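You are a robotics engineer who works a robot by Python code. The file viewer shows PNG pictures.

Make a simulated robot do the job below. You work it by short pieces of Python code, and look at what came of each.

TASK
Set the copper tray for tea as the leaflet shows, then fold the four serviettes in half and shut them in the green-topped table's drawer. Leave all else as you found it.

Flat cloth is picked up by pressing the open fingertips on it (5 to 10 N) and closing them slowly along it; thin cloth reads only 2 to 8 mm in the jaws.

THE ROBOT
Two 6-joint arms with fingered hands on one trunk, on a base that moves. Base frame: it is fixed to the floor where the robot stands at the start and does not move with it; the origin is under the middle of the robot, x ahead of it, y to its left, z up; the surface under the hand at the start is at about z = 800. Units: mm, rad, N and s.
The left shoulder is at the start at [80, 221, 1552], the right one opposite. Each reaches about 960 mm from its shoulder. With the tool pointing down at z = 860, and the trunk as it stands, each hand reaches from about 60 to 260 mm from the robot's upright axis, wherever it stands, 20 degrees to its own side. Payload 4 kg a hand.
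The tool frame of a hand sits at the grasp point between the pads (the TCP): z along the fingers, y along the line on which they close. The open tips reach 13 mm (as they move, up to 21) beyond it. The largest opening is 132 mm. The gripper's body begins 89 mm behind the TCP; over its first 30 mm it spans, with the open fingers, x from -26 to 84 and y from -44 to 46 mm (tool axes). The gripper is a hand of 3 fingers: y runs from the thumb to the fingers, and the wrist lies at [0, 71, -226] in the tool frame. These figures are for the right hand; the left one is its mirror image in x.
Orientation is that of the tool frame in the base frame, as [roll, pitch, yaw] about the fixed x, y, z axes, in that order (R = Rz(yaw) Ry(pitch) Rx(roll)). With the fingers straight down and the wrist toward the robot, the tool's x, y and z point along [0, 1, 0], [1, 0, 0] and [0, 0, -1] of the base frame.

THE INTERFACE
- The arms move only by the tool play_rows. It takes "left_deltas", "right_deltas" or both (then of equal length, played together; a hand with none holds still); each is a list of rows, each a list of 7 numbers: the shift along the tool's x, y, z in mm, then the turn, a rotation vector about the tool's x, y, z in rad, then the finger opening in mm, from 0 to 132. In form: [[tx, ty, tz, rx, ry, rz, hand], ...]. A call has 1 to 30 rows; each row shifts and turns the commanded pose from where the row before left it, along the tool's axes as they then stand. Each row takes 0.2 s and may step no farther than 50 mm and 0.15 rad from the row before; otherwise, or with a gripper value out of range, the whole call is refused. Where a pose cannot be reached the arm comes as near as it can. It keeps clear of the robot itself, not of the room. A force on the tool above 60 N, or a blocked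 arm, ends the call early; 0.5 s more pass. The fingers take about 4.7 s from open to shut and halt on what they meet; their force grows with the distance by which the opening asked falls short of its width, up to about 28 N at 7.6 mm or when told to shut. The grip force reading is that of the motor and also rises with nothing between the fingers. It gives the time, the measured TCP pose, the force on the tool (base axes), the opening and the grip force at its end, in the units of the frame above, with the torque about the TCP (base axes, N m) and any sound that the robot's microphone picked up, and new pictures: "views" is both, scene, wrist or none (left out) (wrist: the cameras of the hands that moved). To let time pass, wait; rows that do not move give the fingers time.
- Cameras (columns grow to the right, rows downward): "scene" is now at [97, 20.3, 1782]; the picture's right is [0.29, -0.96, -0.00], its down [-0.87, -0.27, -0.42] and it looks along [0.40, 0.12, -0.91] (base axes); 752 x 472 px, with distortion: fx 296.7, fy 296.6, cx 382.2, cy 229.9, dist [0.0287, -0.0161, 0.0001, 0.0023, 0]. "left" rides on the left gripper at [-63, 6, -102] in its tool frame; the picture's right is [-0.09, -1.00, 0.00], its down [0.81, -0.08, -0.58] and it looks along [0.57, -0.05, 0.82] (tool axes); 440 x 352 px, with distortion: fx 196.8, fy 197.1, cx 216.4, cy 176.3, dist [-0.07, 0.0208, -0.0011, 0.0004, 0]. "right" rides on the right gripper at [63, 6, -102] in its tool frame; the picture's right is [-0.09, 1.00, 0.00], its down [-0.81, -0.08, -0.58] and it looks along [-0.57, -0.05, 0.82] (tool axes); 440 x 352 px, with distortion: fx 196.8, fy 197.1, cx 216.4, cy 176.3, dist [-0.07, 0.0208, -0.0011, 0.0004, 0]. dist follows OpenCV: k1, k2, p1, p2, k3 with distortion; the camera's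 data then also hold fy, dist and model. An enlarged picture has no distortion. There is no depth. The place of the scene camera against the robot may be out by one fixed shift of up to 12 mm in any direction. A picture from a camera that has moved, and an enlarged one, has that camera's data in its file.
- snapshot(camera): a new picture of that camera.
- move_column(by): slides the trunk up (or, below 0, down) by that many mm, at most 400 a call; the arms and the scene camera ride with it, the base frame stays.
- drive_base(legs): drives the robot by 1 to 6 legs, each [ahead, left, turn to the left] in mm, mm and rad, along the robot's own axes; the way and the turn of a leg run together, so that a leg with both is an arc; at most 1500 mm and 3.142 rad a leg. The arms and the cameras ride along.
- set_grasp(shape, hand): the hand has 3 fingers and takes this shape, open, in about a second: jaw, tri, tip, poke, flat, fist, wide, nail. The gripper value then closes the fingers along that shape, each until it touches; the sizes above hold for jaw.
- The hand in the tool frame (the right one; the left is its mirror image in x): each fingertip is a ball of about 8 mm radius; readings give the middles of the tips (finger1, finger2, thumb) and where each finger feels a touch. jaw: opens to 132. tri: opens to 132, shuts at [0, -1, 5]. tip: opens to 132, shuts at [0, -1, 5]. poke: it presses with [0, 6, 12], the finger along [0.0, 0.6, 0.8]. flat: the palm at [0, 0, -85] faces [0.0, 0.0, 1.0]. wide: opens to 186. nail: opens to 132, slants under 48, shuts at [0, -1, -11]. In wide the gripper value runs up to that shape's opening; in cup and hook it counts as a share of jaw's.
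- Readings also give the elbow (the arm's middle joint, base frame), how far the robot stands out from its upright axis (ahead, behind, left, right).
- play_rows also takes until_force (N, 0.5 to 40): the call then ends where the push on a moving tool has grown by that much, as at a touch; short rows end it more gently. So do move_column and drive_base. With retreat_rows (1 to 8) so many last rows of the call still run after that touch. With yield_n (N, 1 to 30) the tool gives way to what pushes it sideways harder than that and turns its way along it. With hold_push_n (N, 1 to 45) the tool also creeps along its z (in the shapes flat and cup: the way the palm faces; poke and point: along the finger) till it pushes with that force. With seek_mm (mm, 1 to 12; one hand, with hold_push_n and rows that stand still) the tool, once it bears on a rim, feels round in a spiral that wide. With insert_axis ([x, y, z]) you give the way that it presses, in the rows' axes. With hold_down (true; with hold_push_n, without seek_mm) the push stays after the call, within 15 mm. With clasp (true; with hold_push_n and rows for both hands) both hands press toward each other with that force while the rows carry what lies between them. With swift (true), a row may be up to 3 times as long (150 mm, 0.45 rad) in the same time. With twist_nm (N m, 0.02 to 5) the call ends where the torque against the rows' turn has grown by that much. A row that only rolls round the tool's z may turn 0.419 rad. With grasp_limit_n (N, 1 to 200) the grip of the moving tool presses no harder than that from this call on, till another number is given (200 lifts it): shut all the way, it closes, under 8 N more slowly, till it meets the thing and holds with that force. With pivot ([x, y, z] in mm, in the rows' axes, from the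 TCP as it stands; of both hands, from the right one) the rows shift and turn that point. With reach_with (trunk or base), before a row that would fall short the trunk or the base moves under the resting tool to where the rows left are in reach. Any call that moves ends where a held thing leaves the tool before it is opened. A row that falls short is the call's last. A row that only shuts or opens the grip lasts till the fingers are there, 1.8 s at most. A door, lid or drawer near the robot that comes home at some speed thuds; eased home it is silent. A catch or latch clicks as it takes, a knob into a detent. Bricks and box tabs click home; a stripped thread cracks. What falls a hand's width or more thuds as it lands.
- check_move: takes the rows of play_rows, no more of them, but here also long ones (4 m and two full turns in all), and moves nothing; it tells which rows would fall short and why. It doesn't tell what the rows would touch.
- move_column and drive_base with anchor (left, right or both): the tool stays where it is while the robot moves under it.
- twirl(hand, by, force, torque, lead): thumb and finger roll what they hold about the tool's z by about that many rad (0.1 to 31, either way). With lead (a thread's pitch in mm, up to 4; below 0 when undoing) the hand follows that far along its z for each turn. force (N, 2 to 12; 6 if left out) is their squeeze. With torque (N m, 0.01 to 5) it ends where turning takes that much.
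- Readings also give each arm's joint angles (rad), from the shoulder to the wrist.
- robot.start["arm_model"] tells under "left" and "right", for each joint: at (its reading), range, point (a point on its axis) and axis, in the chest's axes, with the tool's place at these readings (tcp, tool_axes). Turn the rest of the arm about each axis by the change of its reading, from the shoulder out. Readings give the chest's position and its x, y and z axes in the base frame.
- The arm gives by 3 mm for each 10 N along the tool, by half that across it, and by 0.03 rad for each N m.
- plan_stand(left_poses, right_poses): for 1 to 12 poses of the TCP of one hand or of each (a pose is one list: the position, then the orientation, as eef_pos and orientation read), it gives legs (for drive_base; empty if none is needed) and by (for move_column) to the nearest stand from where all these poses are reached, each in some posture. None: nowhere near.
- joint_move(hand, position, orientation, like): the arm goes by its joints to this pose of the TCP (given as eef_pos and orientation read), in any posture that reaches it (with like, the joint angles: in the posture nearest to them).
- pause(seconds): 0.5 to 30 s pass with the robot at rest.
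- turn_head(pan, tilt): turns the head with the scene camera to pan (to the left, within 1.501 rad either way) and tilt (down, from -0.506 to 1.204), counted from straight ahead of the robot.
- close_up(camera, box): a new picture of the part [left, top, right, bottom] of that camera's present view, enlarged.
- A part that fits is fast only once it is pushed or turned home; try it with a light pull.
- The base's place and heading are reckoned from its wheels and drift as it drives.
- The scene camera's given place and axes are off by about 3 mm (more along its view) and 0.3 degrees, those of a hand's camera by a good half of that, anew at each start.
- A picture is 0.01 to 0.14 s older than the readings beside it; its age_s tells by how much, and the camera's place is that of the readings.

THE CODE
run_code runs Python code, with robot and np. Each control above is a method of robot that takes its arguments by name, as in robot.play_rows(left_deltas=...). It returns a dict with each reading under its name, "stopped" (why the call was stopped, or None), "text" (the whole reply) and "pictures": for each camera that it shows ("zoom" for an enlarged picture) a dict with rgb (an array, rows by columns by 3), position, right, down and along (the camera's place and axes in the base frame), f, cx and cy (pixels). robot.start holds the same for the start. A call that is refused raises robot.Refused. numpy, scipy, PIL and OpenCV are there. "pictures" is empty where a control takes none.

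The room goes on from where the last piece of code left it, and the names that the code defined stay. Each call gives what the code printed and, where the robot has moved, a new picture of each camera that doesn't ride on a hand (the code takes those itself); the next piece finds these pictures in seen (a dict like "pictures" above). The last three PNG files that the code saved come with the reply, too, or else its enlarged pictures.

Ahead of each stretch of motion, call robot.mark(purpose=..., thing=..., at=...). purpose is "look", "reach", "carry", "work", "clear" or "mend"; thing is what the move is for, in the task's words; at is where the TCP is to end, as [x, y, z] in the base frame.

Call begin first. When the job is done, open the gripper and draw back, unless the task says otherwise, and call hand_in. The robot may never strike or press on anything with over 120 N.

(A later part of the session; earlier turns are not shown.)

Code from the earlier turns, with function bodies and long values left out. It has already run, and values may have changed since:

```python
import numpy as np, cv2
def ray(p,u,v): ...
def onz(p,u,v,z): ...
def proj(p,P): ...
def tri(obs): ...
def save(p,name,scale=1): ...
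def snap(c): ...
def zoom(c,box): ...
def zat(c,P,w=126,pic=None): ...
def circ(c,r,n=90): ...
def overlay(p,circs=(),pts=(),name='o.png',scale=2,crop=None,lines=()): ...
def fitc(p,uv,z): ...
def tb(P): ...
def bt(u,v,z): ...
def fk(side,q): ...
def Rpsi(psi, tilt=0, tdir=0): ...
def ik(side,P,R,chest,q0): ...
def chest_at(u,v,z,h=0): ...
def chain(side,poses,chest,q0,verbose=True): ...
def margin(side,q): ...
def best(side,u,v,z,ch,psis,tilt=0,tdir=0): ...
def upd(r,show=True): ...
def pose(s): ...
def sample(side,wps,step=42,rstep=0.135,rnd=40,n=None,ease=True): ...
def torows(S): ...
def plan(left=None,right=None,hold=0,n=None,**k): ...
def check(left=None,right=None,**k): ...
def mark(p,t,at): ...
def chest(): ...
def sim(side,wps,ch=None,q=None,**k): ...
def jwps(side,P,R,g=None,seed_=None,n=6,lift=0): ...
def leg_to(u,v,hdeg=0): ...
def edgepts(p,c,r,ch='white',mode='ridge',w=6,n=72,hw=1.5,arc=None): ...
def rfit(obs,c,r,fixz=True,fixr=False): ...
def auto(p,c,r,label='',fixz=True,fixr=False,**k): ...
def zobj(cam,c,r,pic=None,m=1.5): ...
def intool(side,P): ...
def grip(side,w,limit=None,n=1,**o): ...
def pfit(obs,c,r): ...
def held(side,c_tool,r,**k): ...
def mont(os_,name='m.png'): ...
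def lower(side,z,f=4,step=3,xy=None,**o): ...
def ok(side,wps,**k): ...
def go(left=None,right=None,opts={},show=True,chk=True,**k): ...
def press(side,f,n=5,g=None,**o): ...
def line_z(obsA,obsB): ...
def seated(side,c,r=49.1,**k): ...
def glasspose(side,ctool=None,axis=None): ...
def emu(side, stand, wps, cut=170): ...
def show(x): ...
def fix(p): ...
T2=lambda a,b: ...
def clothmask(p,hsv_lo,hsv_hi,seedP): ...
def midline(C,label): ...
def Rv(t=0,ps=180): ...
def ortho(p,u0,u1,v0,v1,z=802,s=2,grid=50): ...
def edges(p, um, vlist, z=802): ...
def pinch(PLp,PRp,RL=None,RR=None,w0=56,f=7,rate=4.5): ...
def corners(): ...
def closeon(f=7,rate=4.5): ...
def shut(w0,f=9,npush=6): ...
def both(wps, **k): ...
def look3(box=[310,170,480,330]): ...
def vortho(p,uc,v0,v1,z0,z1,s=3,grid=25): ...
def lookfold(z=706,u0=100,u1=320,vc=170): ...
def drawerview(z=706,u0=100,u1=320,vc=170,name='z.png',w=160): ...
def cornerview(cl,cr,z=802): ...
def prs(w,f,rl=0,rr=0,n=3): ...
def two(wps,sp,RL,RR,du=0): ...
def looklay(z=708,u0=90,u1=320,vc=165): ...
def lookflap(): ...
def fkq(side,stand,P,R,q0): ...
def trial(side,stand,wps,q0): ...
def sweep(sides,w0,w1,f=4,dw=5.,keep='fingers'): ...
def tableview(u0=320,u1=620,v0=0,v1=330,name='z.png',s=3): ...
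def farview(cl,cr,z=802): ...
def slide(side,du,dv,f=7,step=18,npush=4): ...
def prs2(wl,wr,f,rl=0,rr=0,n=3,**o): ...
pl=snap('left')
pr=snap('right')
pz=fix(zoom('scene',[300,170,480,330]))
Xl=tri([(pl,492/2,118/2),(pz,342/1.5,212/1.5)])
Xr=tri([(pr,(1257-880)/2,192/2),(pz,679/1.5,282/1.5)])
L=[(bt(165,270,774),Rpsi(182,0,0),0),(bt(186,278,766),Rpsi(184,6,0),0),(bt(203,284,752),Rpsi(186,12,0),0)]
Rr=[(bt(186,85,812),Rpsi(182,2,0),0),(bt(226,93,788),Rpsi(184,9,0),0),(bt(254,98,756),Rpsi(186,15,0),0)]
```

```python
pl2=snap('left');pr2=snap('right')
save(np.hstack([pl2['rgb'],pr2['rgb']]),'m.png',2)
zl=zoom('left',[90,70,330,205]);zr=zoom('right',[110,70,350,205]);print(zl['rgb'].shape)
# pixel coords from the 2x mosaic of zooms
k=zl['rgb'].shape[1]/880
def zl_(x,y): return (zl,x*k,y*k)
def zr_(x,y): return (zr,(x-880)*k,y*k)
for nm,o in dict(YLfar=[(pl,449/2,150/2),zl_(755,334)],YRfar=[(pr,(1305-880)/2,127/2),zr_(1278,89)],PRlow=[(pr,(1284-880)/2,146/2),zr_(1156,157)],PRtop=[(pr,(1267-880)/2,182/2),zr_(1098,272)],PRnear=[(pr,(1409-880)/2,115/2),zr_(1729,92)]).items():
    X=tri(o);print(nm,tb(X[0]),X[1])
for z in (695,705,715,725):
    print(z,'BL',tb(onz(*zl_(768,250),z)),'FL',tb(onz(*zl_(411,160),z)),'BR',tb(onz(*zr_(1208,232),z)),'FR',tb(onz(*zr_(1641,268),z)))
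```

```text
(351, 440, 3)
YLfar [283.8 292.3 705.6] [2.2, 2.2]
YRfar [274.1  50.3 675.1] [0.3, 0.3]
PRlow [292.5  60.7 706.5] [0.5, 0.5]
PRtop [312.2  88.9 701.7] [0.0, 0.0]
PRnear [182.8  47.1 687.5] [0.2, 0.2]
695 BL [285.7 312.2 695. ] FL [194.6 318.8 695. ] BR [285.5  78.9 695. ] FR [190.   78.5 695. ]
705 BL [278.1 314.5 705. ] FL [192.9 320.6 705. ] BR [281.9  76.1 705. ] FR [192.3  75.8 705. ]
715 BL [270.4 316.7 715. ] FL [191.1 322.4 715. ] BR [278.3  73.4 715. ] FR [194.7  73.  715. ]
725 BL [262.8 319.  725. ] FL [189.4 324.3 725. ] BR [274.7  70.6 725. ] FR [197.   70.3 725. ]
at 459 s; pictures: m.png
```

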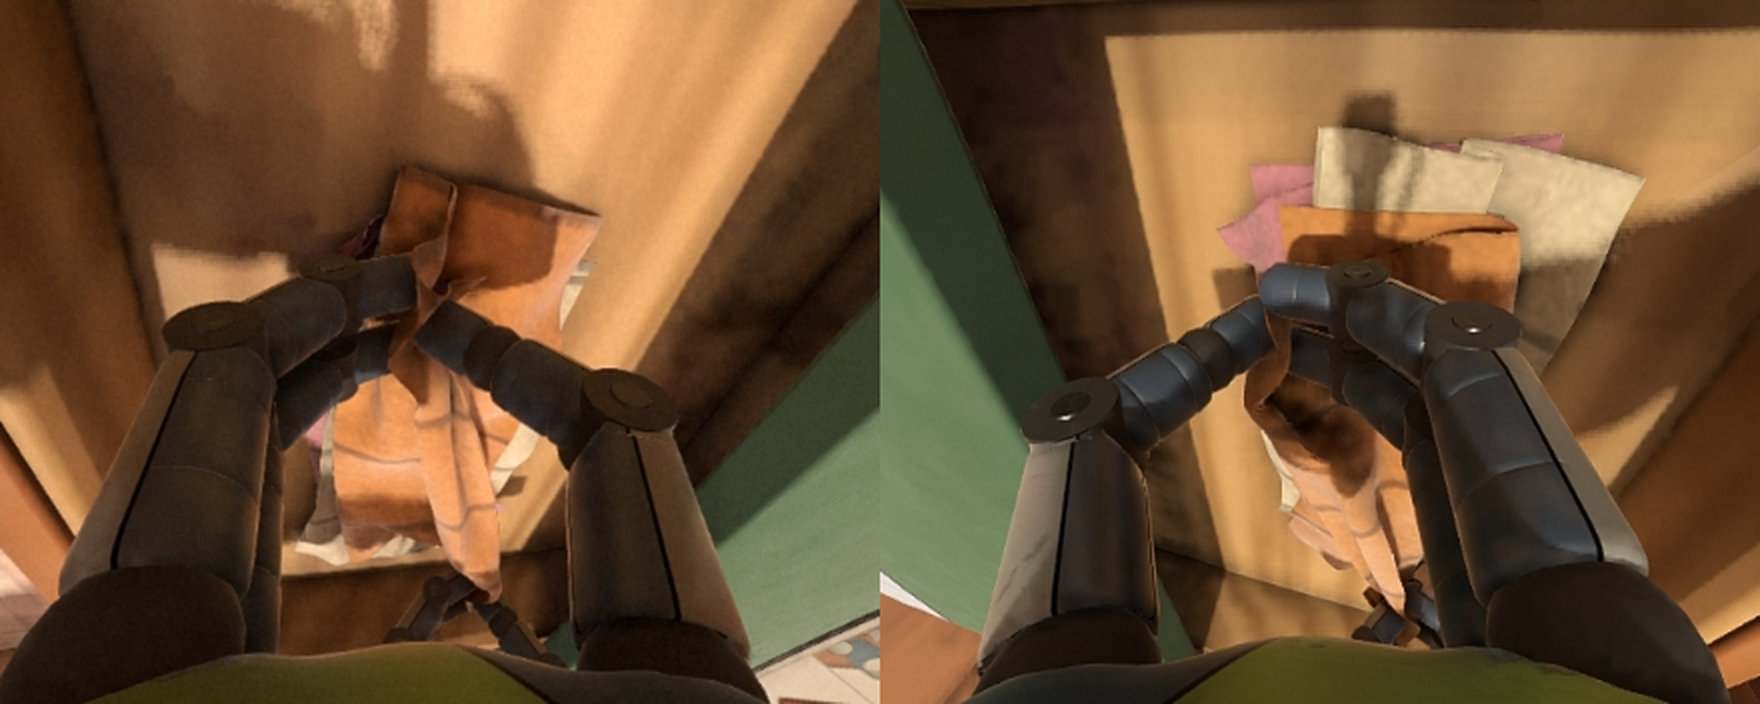

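```python
za=zoom('left',[135,215,275,305]);zb=zoom('right',[165,195,305,285])
print(za['rgb'].shape)
save(np.hstack([za['rgb'],zb['rgb']]),'m.png',2)
```

```text
(351, 440, 3)
at 459 s; pictures: m.png
```

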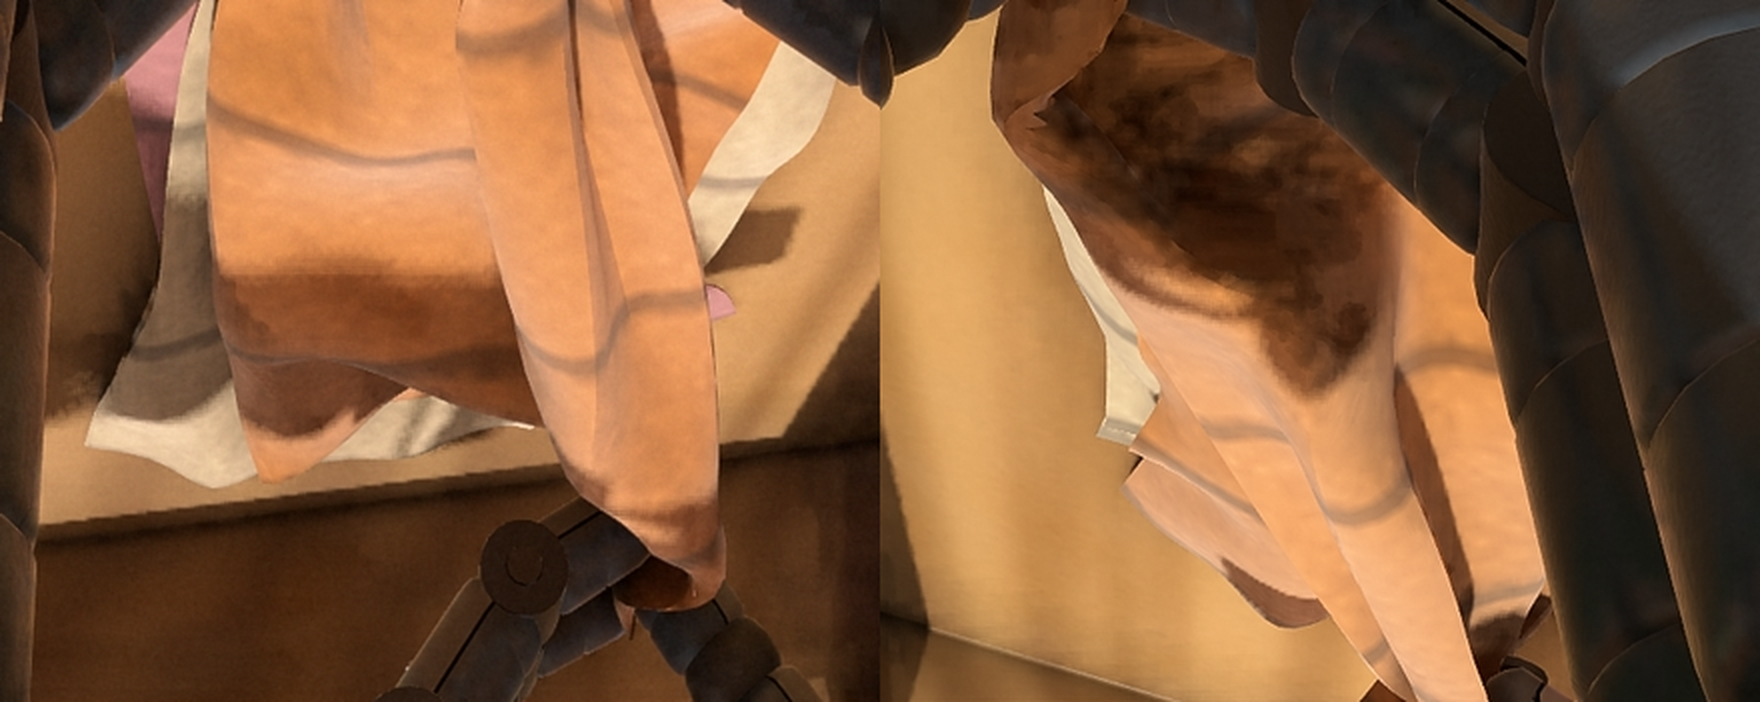

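```python
A=lambda x,y:(za,x/2,y/2);B=lambda x,y:(zb,(x-880)/2,y/2)
for nm,o in dict(YRnear=[A(85,445),(pr2,(1645-880)/2,180/2)],FR=[A(268,483),zr_(1641,268)],PRtop=[A(736,314),zr_(1098,272)],YLfar=[B(1097,435),zl_(755,334)],BL=[B(1265,625),zl_(768,250)],
   mid_fold=[A(209,100),(fix(snap('scene')),*np.array(proj(fix(snap('scene')),bt(170,200,725))).ravel())]).items():
    X=tri(o);print(nm,tb(X[0]),X[1])
```

```text
YRnear [155.5  57.5 699.8] [1.5, 1.5]
FR [194.8  71.5 720.1] [1.0, 1.0]
PRtop [311.1  88.7 700.8] [1.4, 1.4]
YLfar [290.8 292.3 699.8] [1.4, 1.4]
BL [252.1 318.4 725.7] [8.3, 8.3]
mid_fold [173.5 199.9 720.9] [2.0, 2.0]
at 459 s; pictures: none, as the robot has not moved
```

```python
mark('mend','orange serviette',bt(294,80,962))
L=[(bt(200,275,792),Rpsi(183,4,0),0),(bt(268,267,886),Rpsi(180),0),(bt(297,265,922),Rpsi(180),0)]
Rr=[(bt(214,88,838),Rpsi(183,4,0),0),(bt(270,78,930),Rpsi(180),0),(bt(293,76,962),Rpsi(180),0)]
check(L,Rr,step=18,rnd=25)
go(L,Rr,step=18,rnd=25,hold=3)
look3([300,170,480,330])
```

```text
15 rows: every row is in reach
left fingertips at the last pose, as now bent (base frame): [[332.0, 223.0, 920.0], [326.0, 200.0, 919.0], [340.0, 209.0, 924.0]]
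right fingertips at the last pose, as now bent (base frame): [[305.0, 11.0, 963.0], [310.0, 34.0, 960.0], [318.0, 20.0, 962.0]]
t 462.4 stopped: None
  left [296.9 264.9 921.7] psi 180.0 tilt 0.0 w 11.9 gf 28.7 F [-0.6, -0.1, -0.3]
  right [294.1  75.  961.7] psi -179.8 tilt 0.0 w 9.2 gf 28.2 F [0.1, 0.8, -0.2]
at 463 s; pictures: scene, m.png, z.png
```

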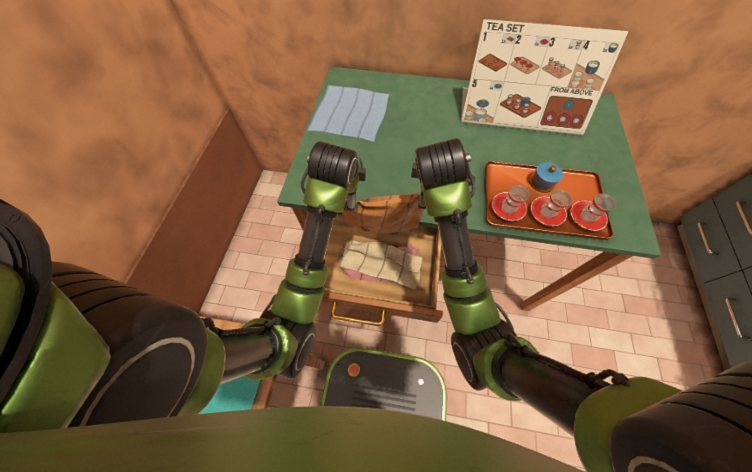

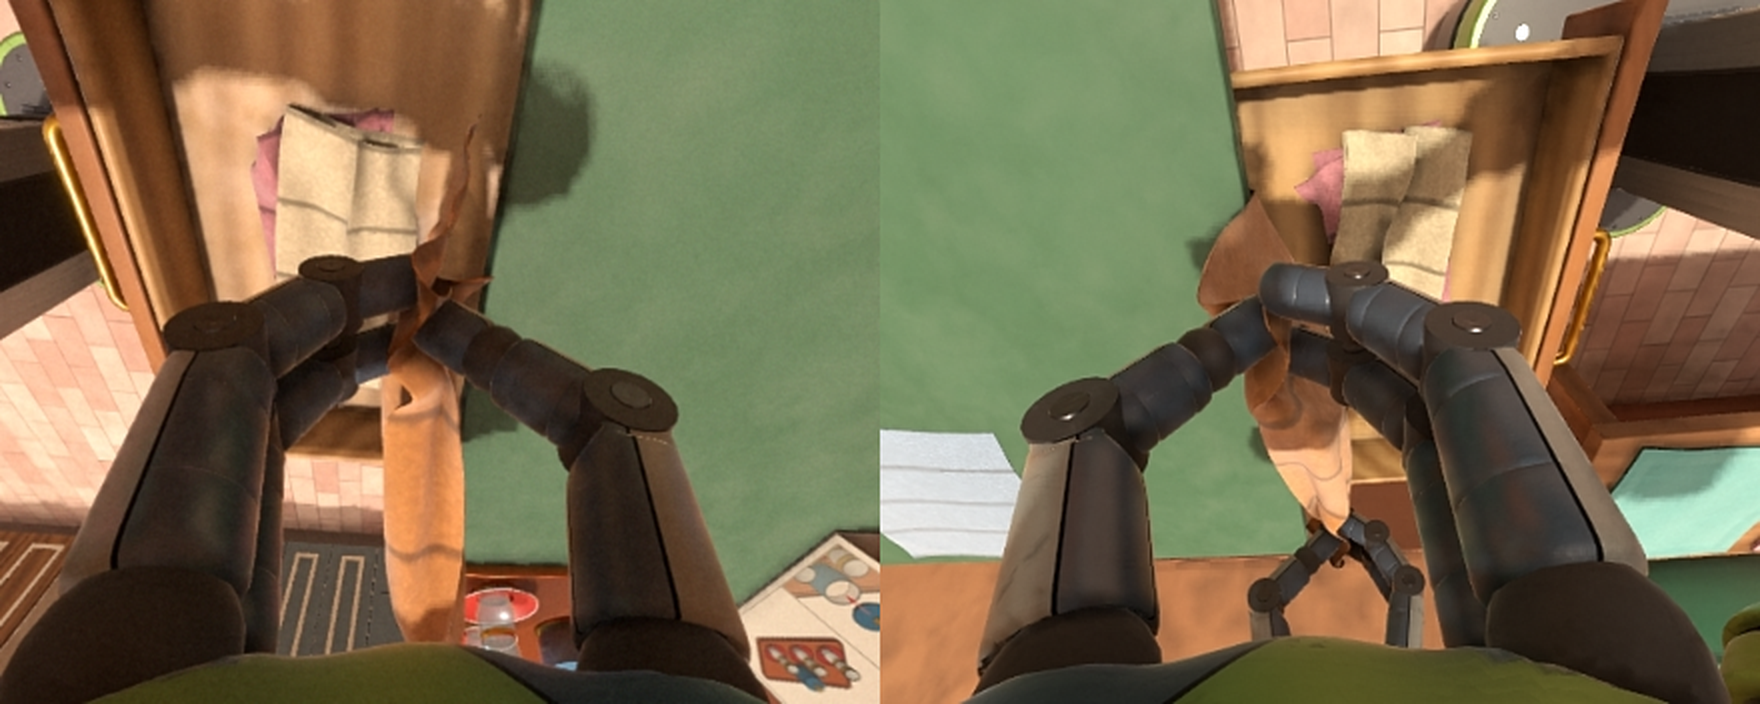

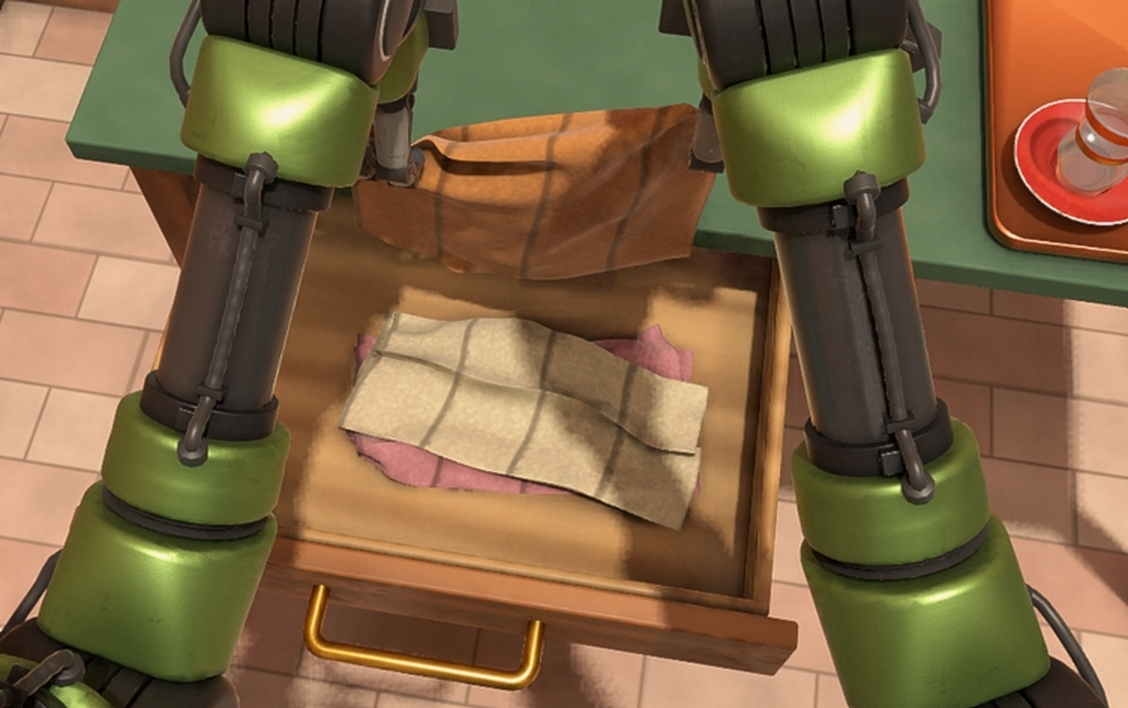

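```python
mark('work','orange serviette',bt(143,80,797))
L=[(bt(297,265,874),Rpsi(180),0),(bt(268,265,834),Rpsi(180,-1,0),0),(bt(214,266,784),Rpsi(180,-5,0),0),(bt(163,267,753),Rpsi(180,-9,0),0)]
Rr=[(bt(292,76,916),Rpsi(180),0),(bt(261,77,878),Rpsi(180,-1,0),0),(bt(202,79,830),Rpsi(180,-5,0),0),(bt(144,80,798),Rpsi(180,-9,0),0)]
check(L,Rr,step=14,rnd=25)
go(L,Rr,step=14,rnd=25,hold=2)
looklay(712,100,340,178)
```

```text
18 rows: every row is in reach
left fingertips at the last pose, as now bent (base frame): [[200.0, 248.0, 753.0], [194.0, 225.0, 752.0], [210.0, 234.0, 755.0]]
right fingertips at the last pose, as now bent (base frame): [[158.0, 43.0, 799.0], [163.0, 66.0, 795.0], [171.0, 53.0, 796.0]]
t 467.1 stopped: None
  left [163.5 266.8 753. ] psi -179.9 tilt 9.0 w 10.5 gf 28.2 F [0.8, 0.2, -0.2]
  right [143.7  81.4 798.2] psi -180.0 tilt 9.1 w 9.2 gf 27.8 F [-0.1, -0.4, 0.1]
at 467 s; pictures: scene, m.png, o.png, z.png
```

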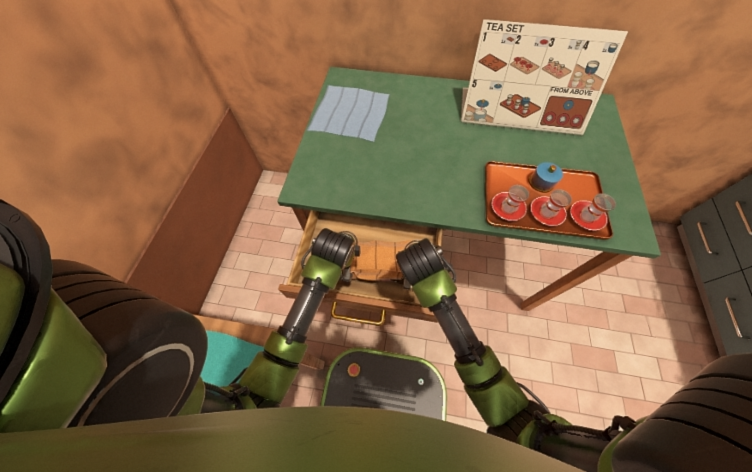

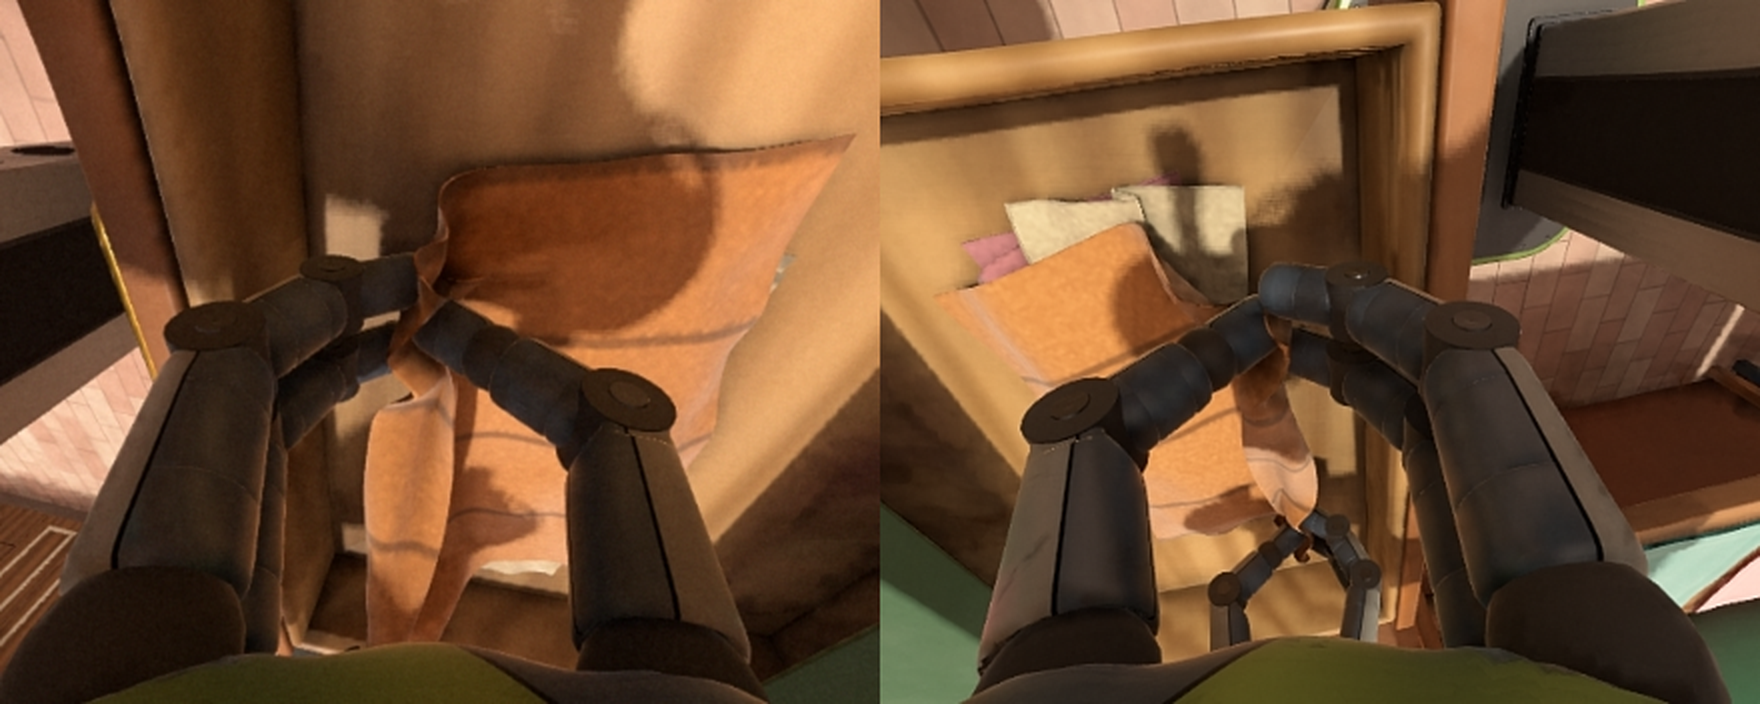

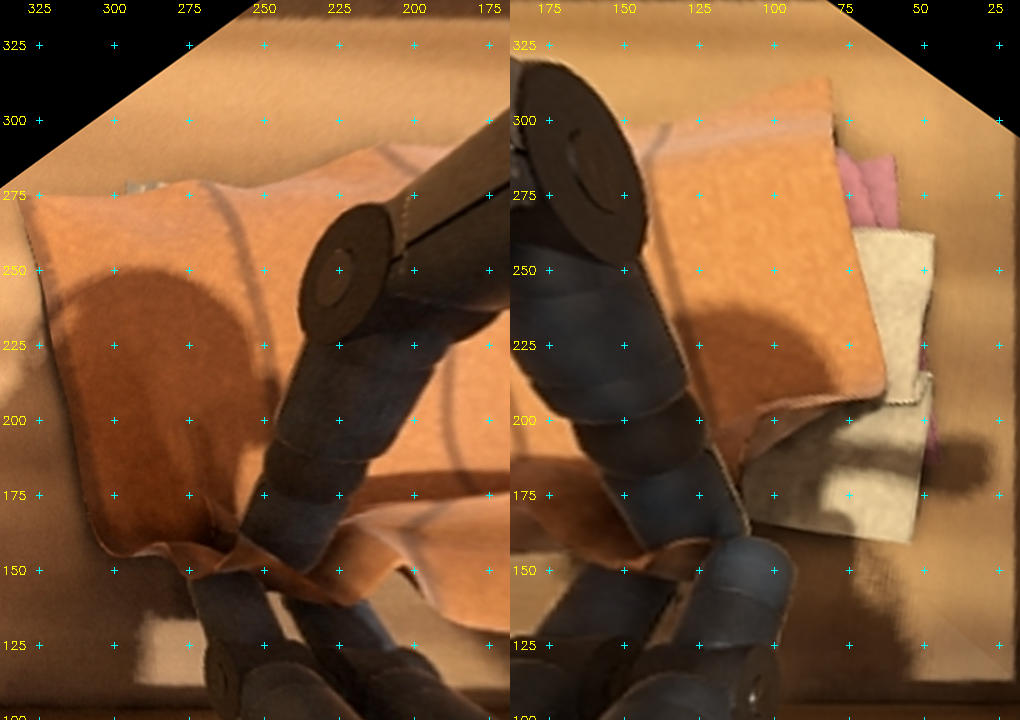

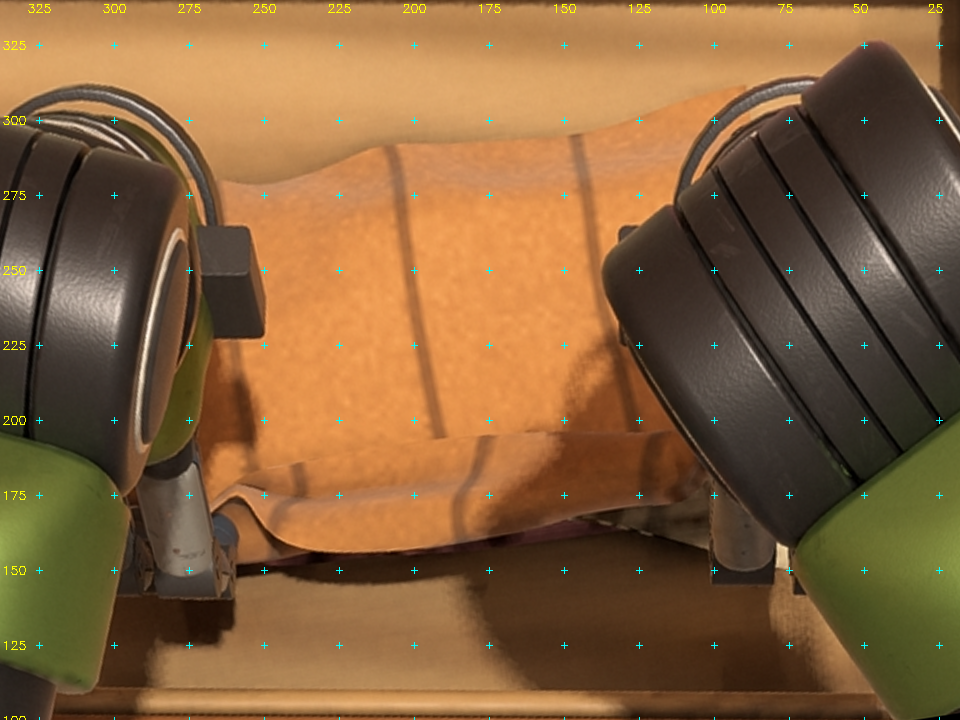

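```python
mark('work','orange serviette',bt(278,104,746))
L=[(bt(175,272,756),Rpsi(182,-5,0),0),(bt(187,278,756),Rpsi(184,0,0),0),(bt(200,283,751),Rpsi(186,5,0),0),(bt(211,287,743),Rpsi(188,10,0),0)]
Rr=[(bt(172,87,803),Rpsi(182,-2,0),0),(bt(215,94,803),Rpsi(184,7,0),0),(bt(253,100,782),Rpsi(186,16,0),0),(bt(277,104,747),Rpsi(188,24,0),0)]
p=plan(L,Rr,step=13,rnd=15)
Sl=sample('left',L,step=13,rnd=15,n=len(p['left_deltas']));Sr=sample('right',Rr,step=13,rnd=15,n=len(p['left_deltas']))
print([round(float(np.linalg.norm(a[0]-b[0]))) for a,b in zip(Sl,Sr)])
check(L,Rr,step=13,rnd=15)
```

```text
[192, 191, 190, 190, 190, 190, 191, 191, 192, 192, 193, 193, 193, 194, 195]
14 rows: every row is in reach
left fingertips at the last pose, as now bent (base frame): [[250.0, 259.0, 739.0], [248.0, 235.0, 739.0], [260.0, 247.0, 744.0]]
right fingertips at the last pose, as now bent (base frame): [[295.0, 42.0, 751.0], [298.0, 66.0, 747.0], [305.0, 54.0, 753.0]]
at 467 s; pictures: scene
```

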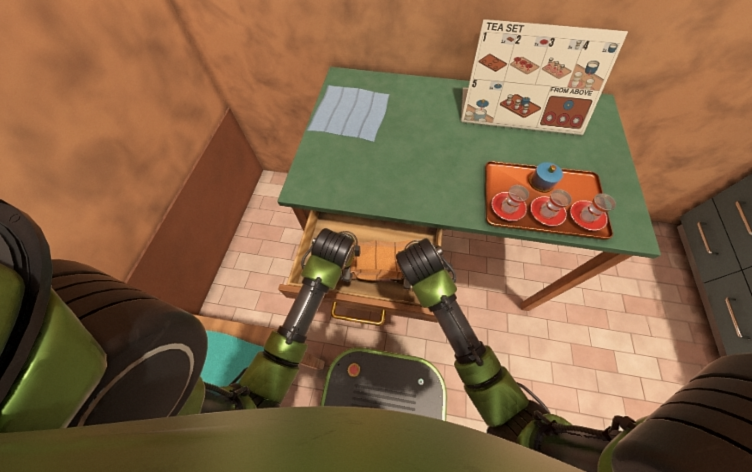

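```python
go(L,Rr,step=13,rnd=15,hold=2)
lookfold(715,120,340,200)
```

```text
t 471.0 stopped: None
  left [210.9 287.3 743.3] psi -171.6 tilt 10.2 w 10.2 gf 28.0 F [0.1, -0.8, 0.2]
  right [276.8 103.6 746.6] psi -171.3 tilt 23.8 w 8.5 gf 28.3 F [0.4, 1.1, 0.2]
at 471 s; pictures: scene, m.png, o.png, z.png
```

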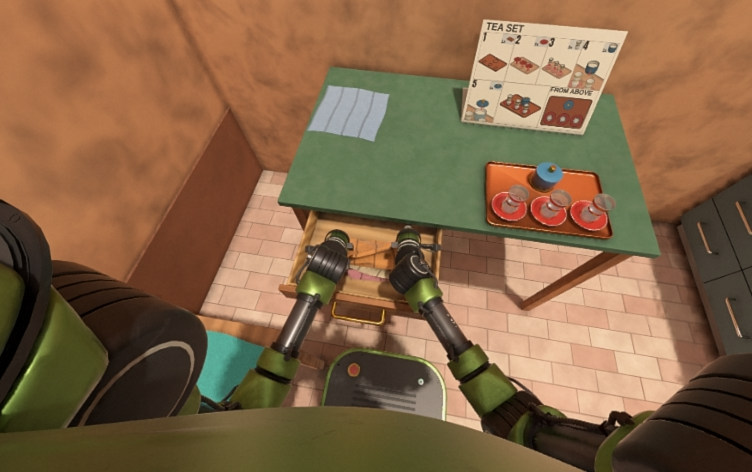

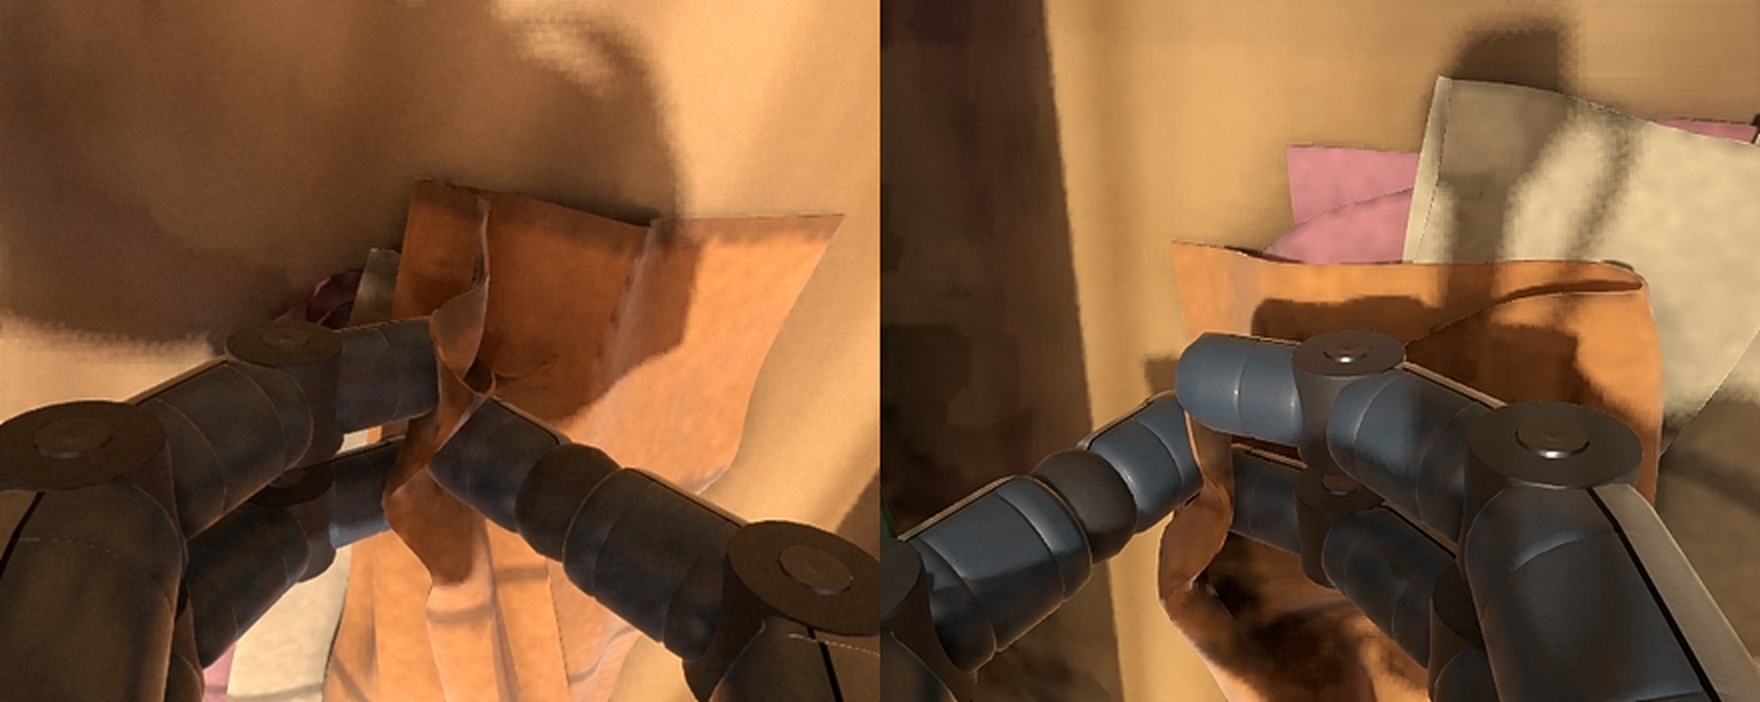

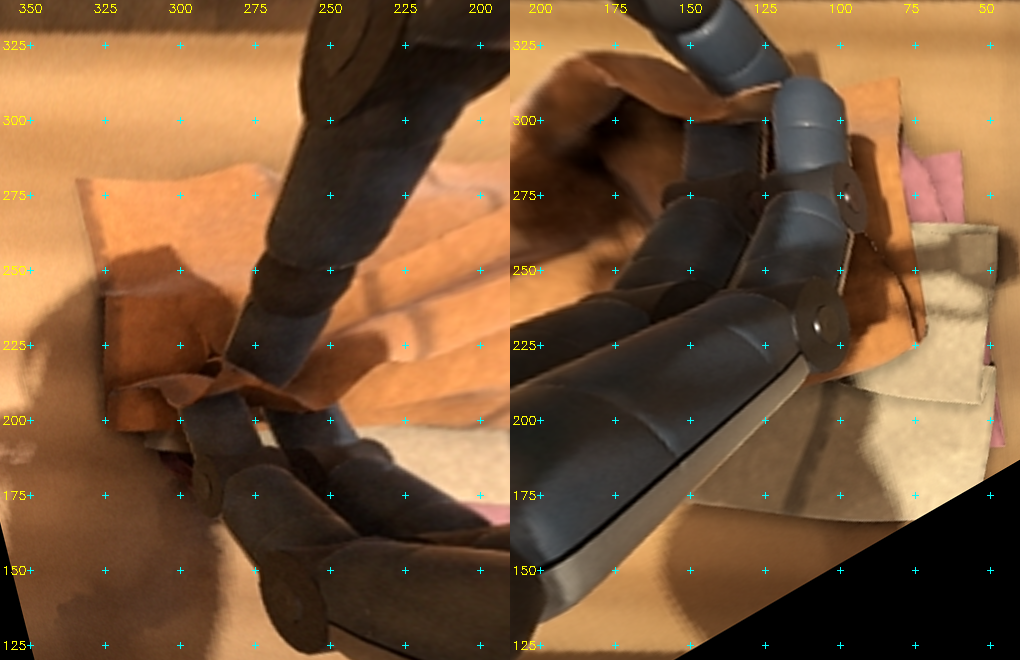

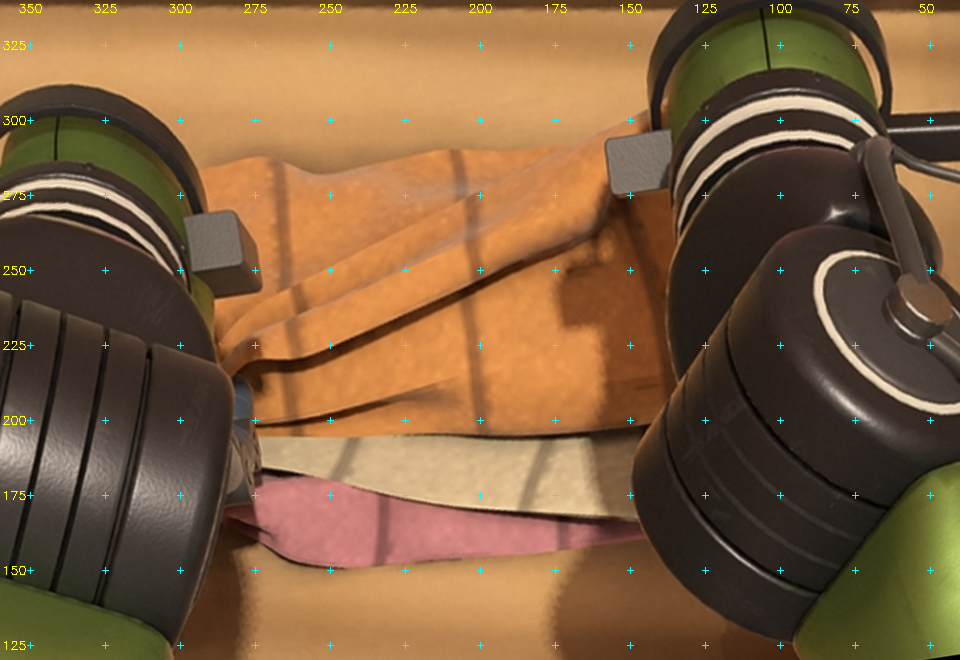

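```python
mark('mend','orange serviette',bt(133,82,789))
L=[(bt(200,281,756),Rpsi(186,4,0),0),(bt(183,274,760),Rpsi(183,-3,0),0),(bt(160,268,751),Rpsi(182,-9,0),0)]
Rr=[(bt(243,98,792),Rpsi(186,13,0),0),(bt(192,89,808),Rpsi(183,2,0),0),(bt(133,82,789),Rpsi(182,-9,0),0)]
p=plan(L,Rr,step=16,rnd=20);n=len(p['left_deltas'])
print([round(float(np.linalg.norm(a[0]-b[0]))) for a,b in zip(sample('left',L,step=16,rnd=20,n=n),sample('right',Rr,step=16,rnd=20,n=n))])
go(L,Rr,step=16,rnd=20,hold=1)
looklay(710,100,340,190)
```

```text
[195, 194, 192, 191, 191, 190, 190, 190, 190, 190, 190, 191, 192]
t 474.3 stopped: None
  left [160.7 268.3 751.1] psi -178.0 tilt 9.0 w 10.2 gf 28.0 F [0.0, 0.0, 0.2]
  right [133.2  82.1 789.8] psi -178.2 tilt 9.0 w 8.8 gf 28.4 F [0.1, -0.1, 0.2]
at 476 s; pictures: scene, m.png, o.png, z.png
```

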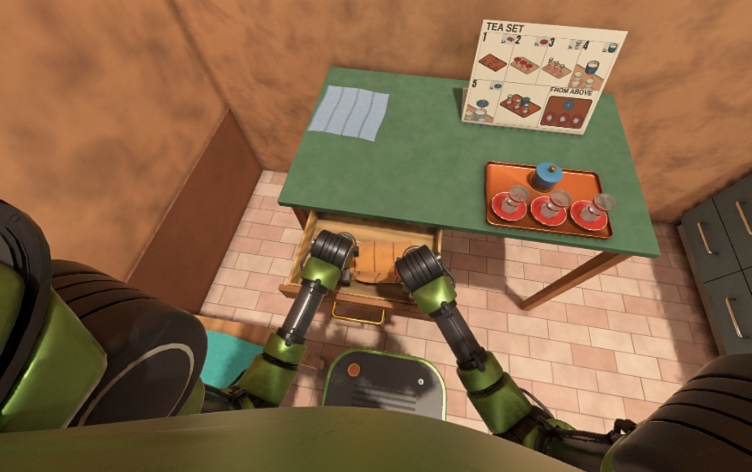

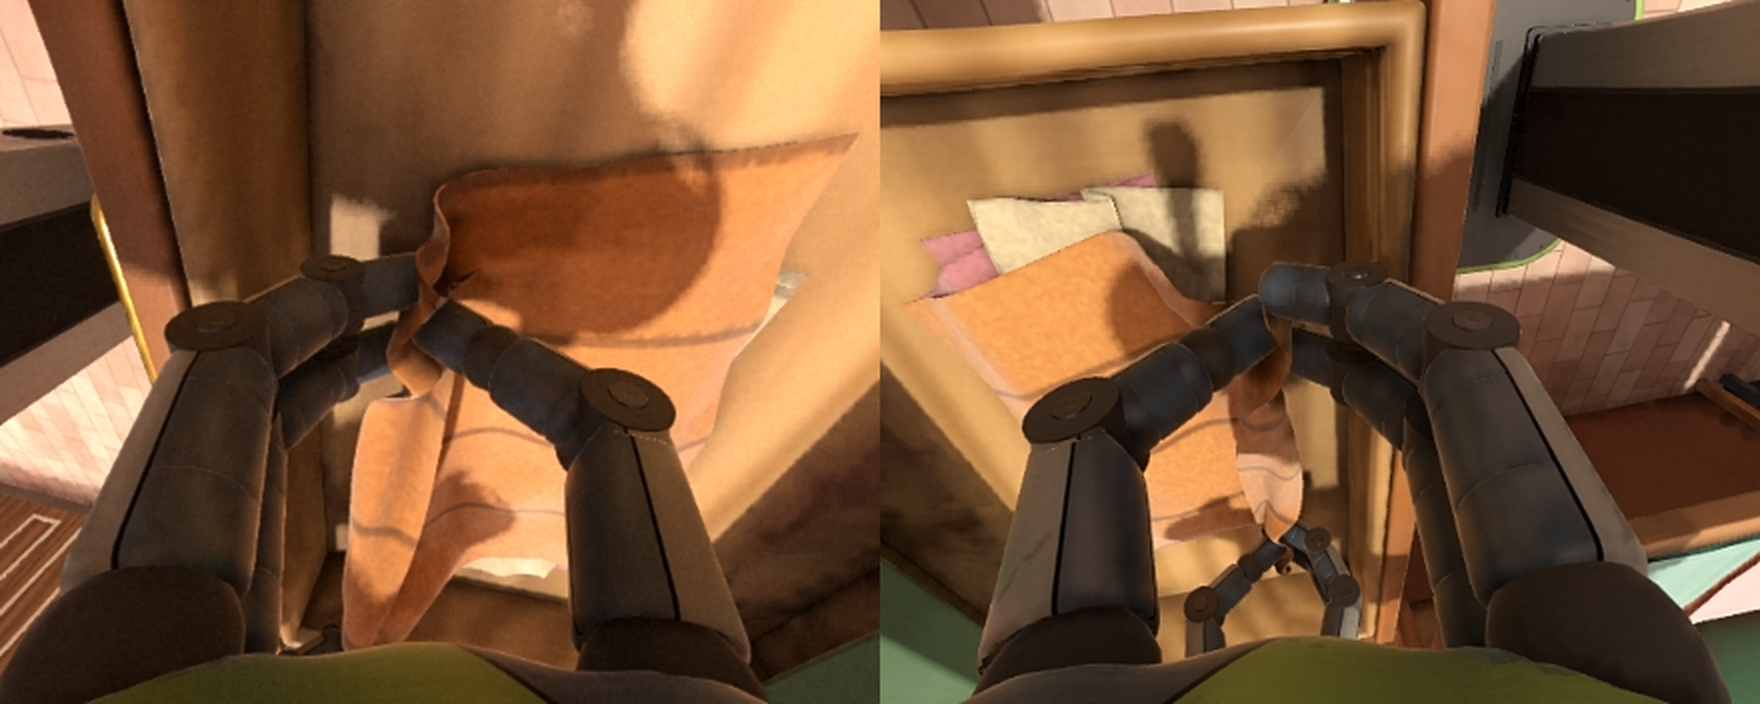

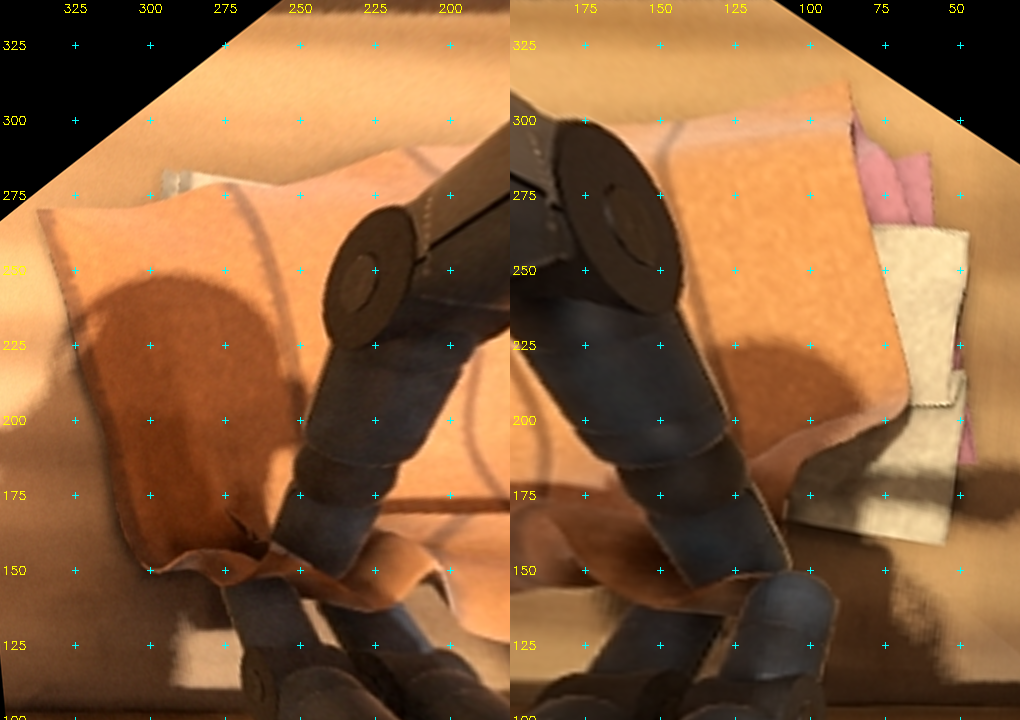

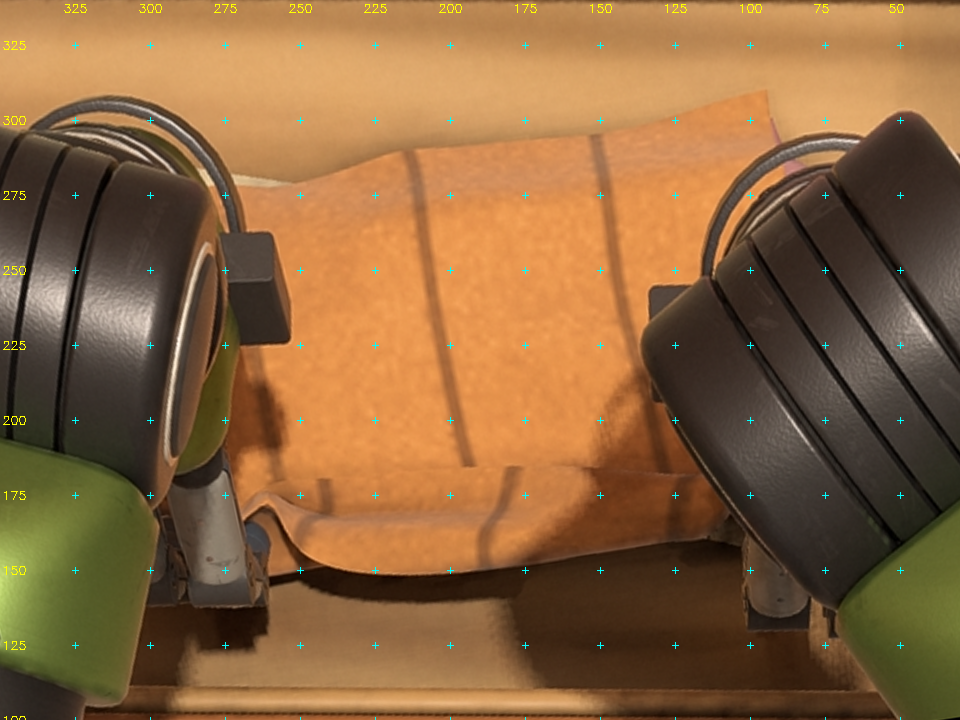

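```python
mark('work','orange serviette',bt(263,112,748))
L=[(bt(163,273,749),Rpsi(185,-8,0),0),(bt(168,279,747),Rpsi(188,-5,0),0),(bt(174,284,745),Rpsi(190,-2,0),0)]
Rr=[(bt(188,93,778),Rpsi(185,-7,0),0),(bt(234,105,764),Rpsi(188,5,0),0),(bt(263,113,747),Rpsi(190,18,0),0)]
p=plan(L,Rr,step=14,rnd=20);n=len(p['left_deltas'])
print([round(float(np.linalg.norm(a[0]-b[0]))) for a,b in zip(sample('left',L,step=14,rnd=20,n=n),sample('right',Rr,step=14,rnd=20,n=n))])
go(L,Rr,step=14,rnd=20,hold=1)
lookfold(712,120,340,205)
```

```text
[192, 192, 189, 188, 187, 186, 186, 186, 187, 188, 189, 191, 193]
t 479.4 stopped: None
  left [173.8 283.5 745.2] psi -170.1 tilt 2.2 w 9.2 gf 27.7 F [0.4, -1.1, 0.2]
  right [263.6 113.1 746.8] psi -169.6 tilt 18.3 w 8.5 gf 28.1 F [-0.4, 1.5, -0.4]
at 481 s; pictures: scene, m.png, o.png, z.png
```

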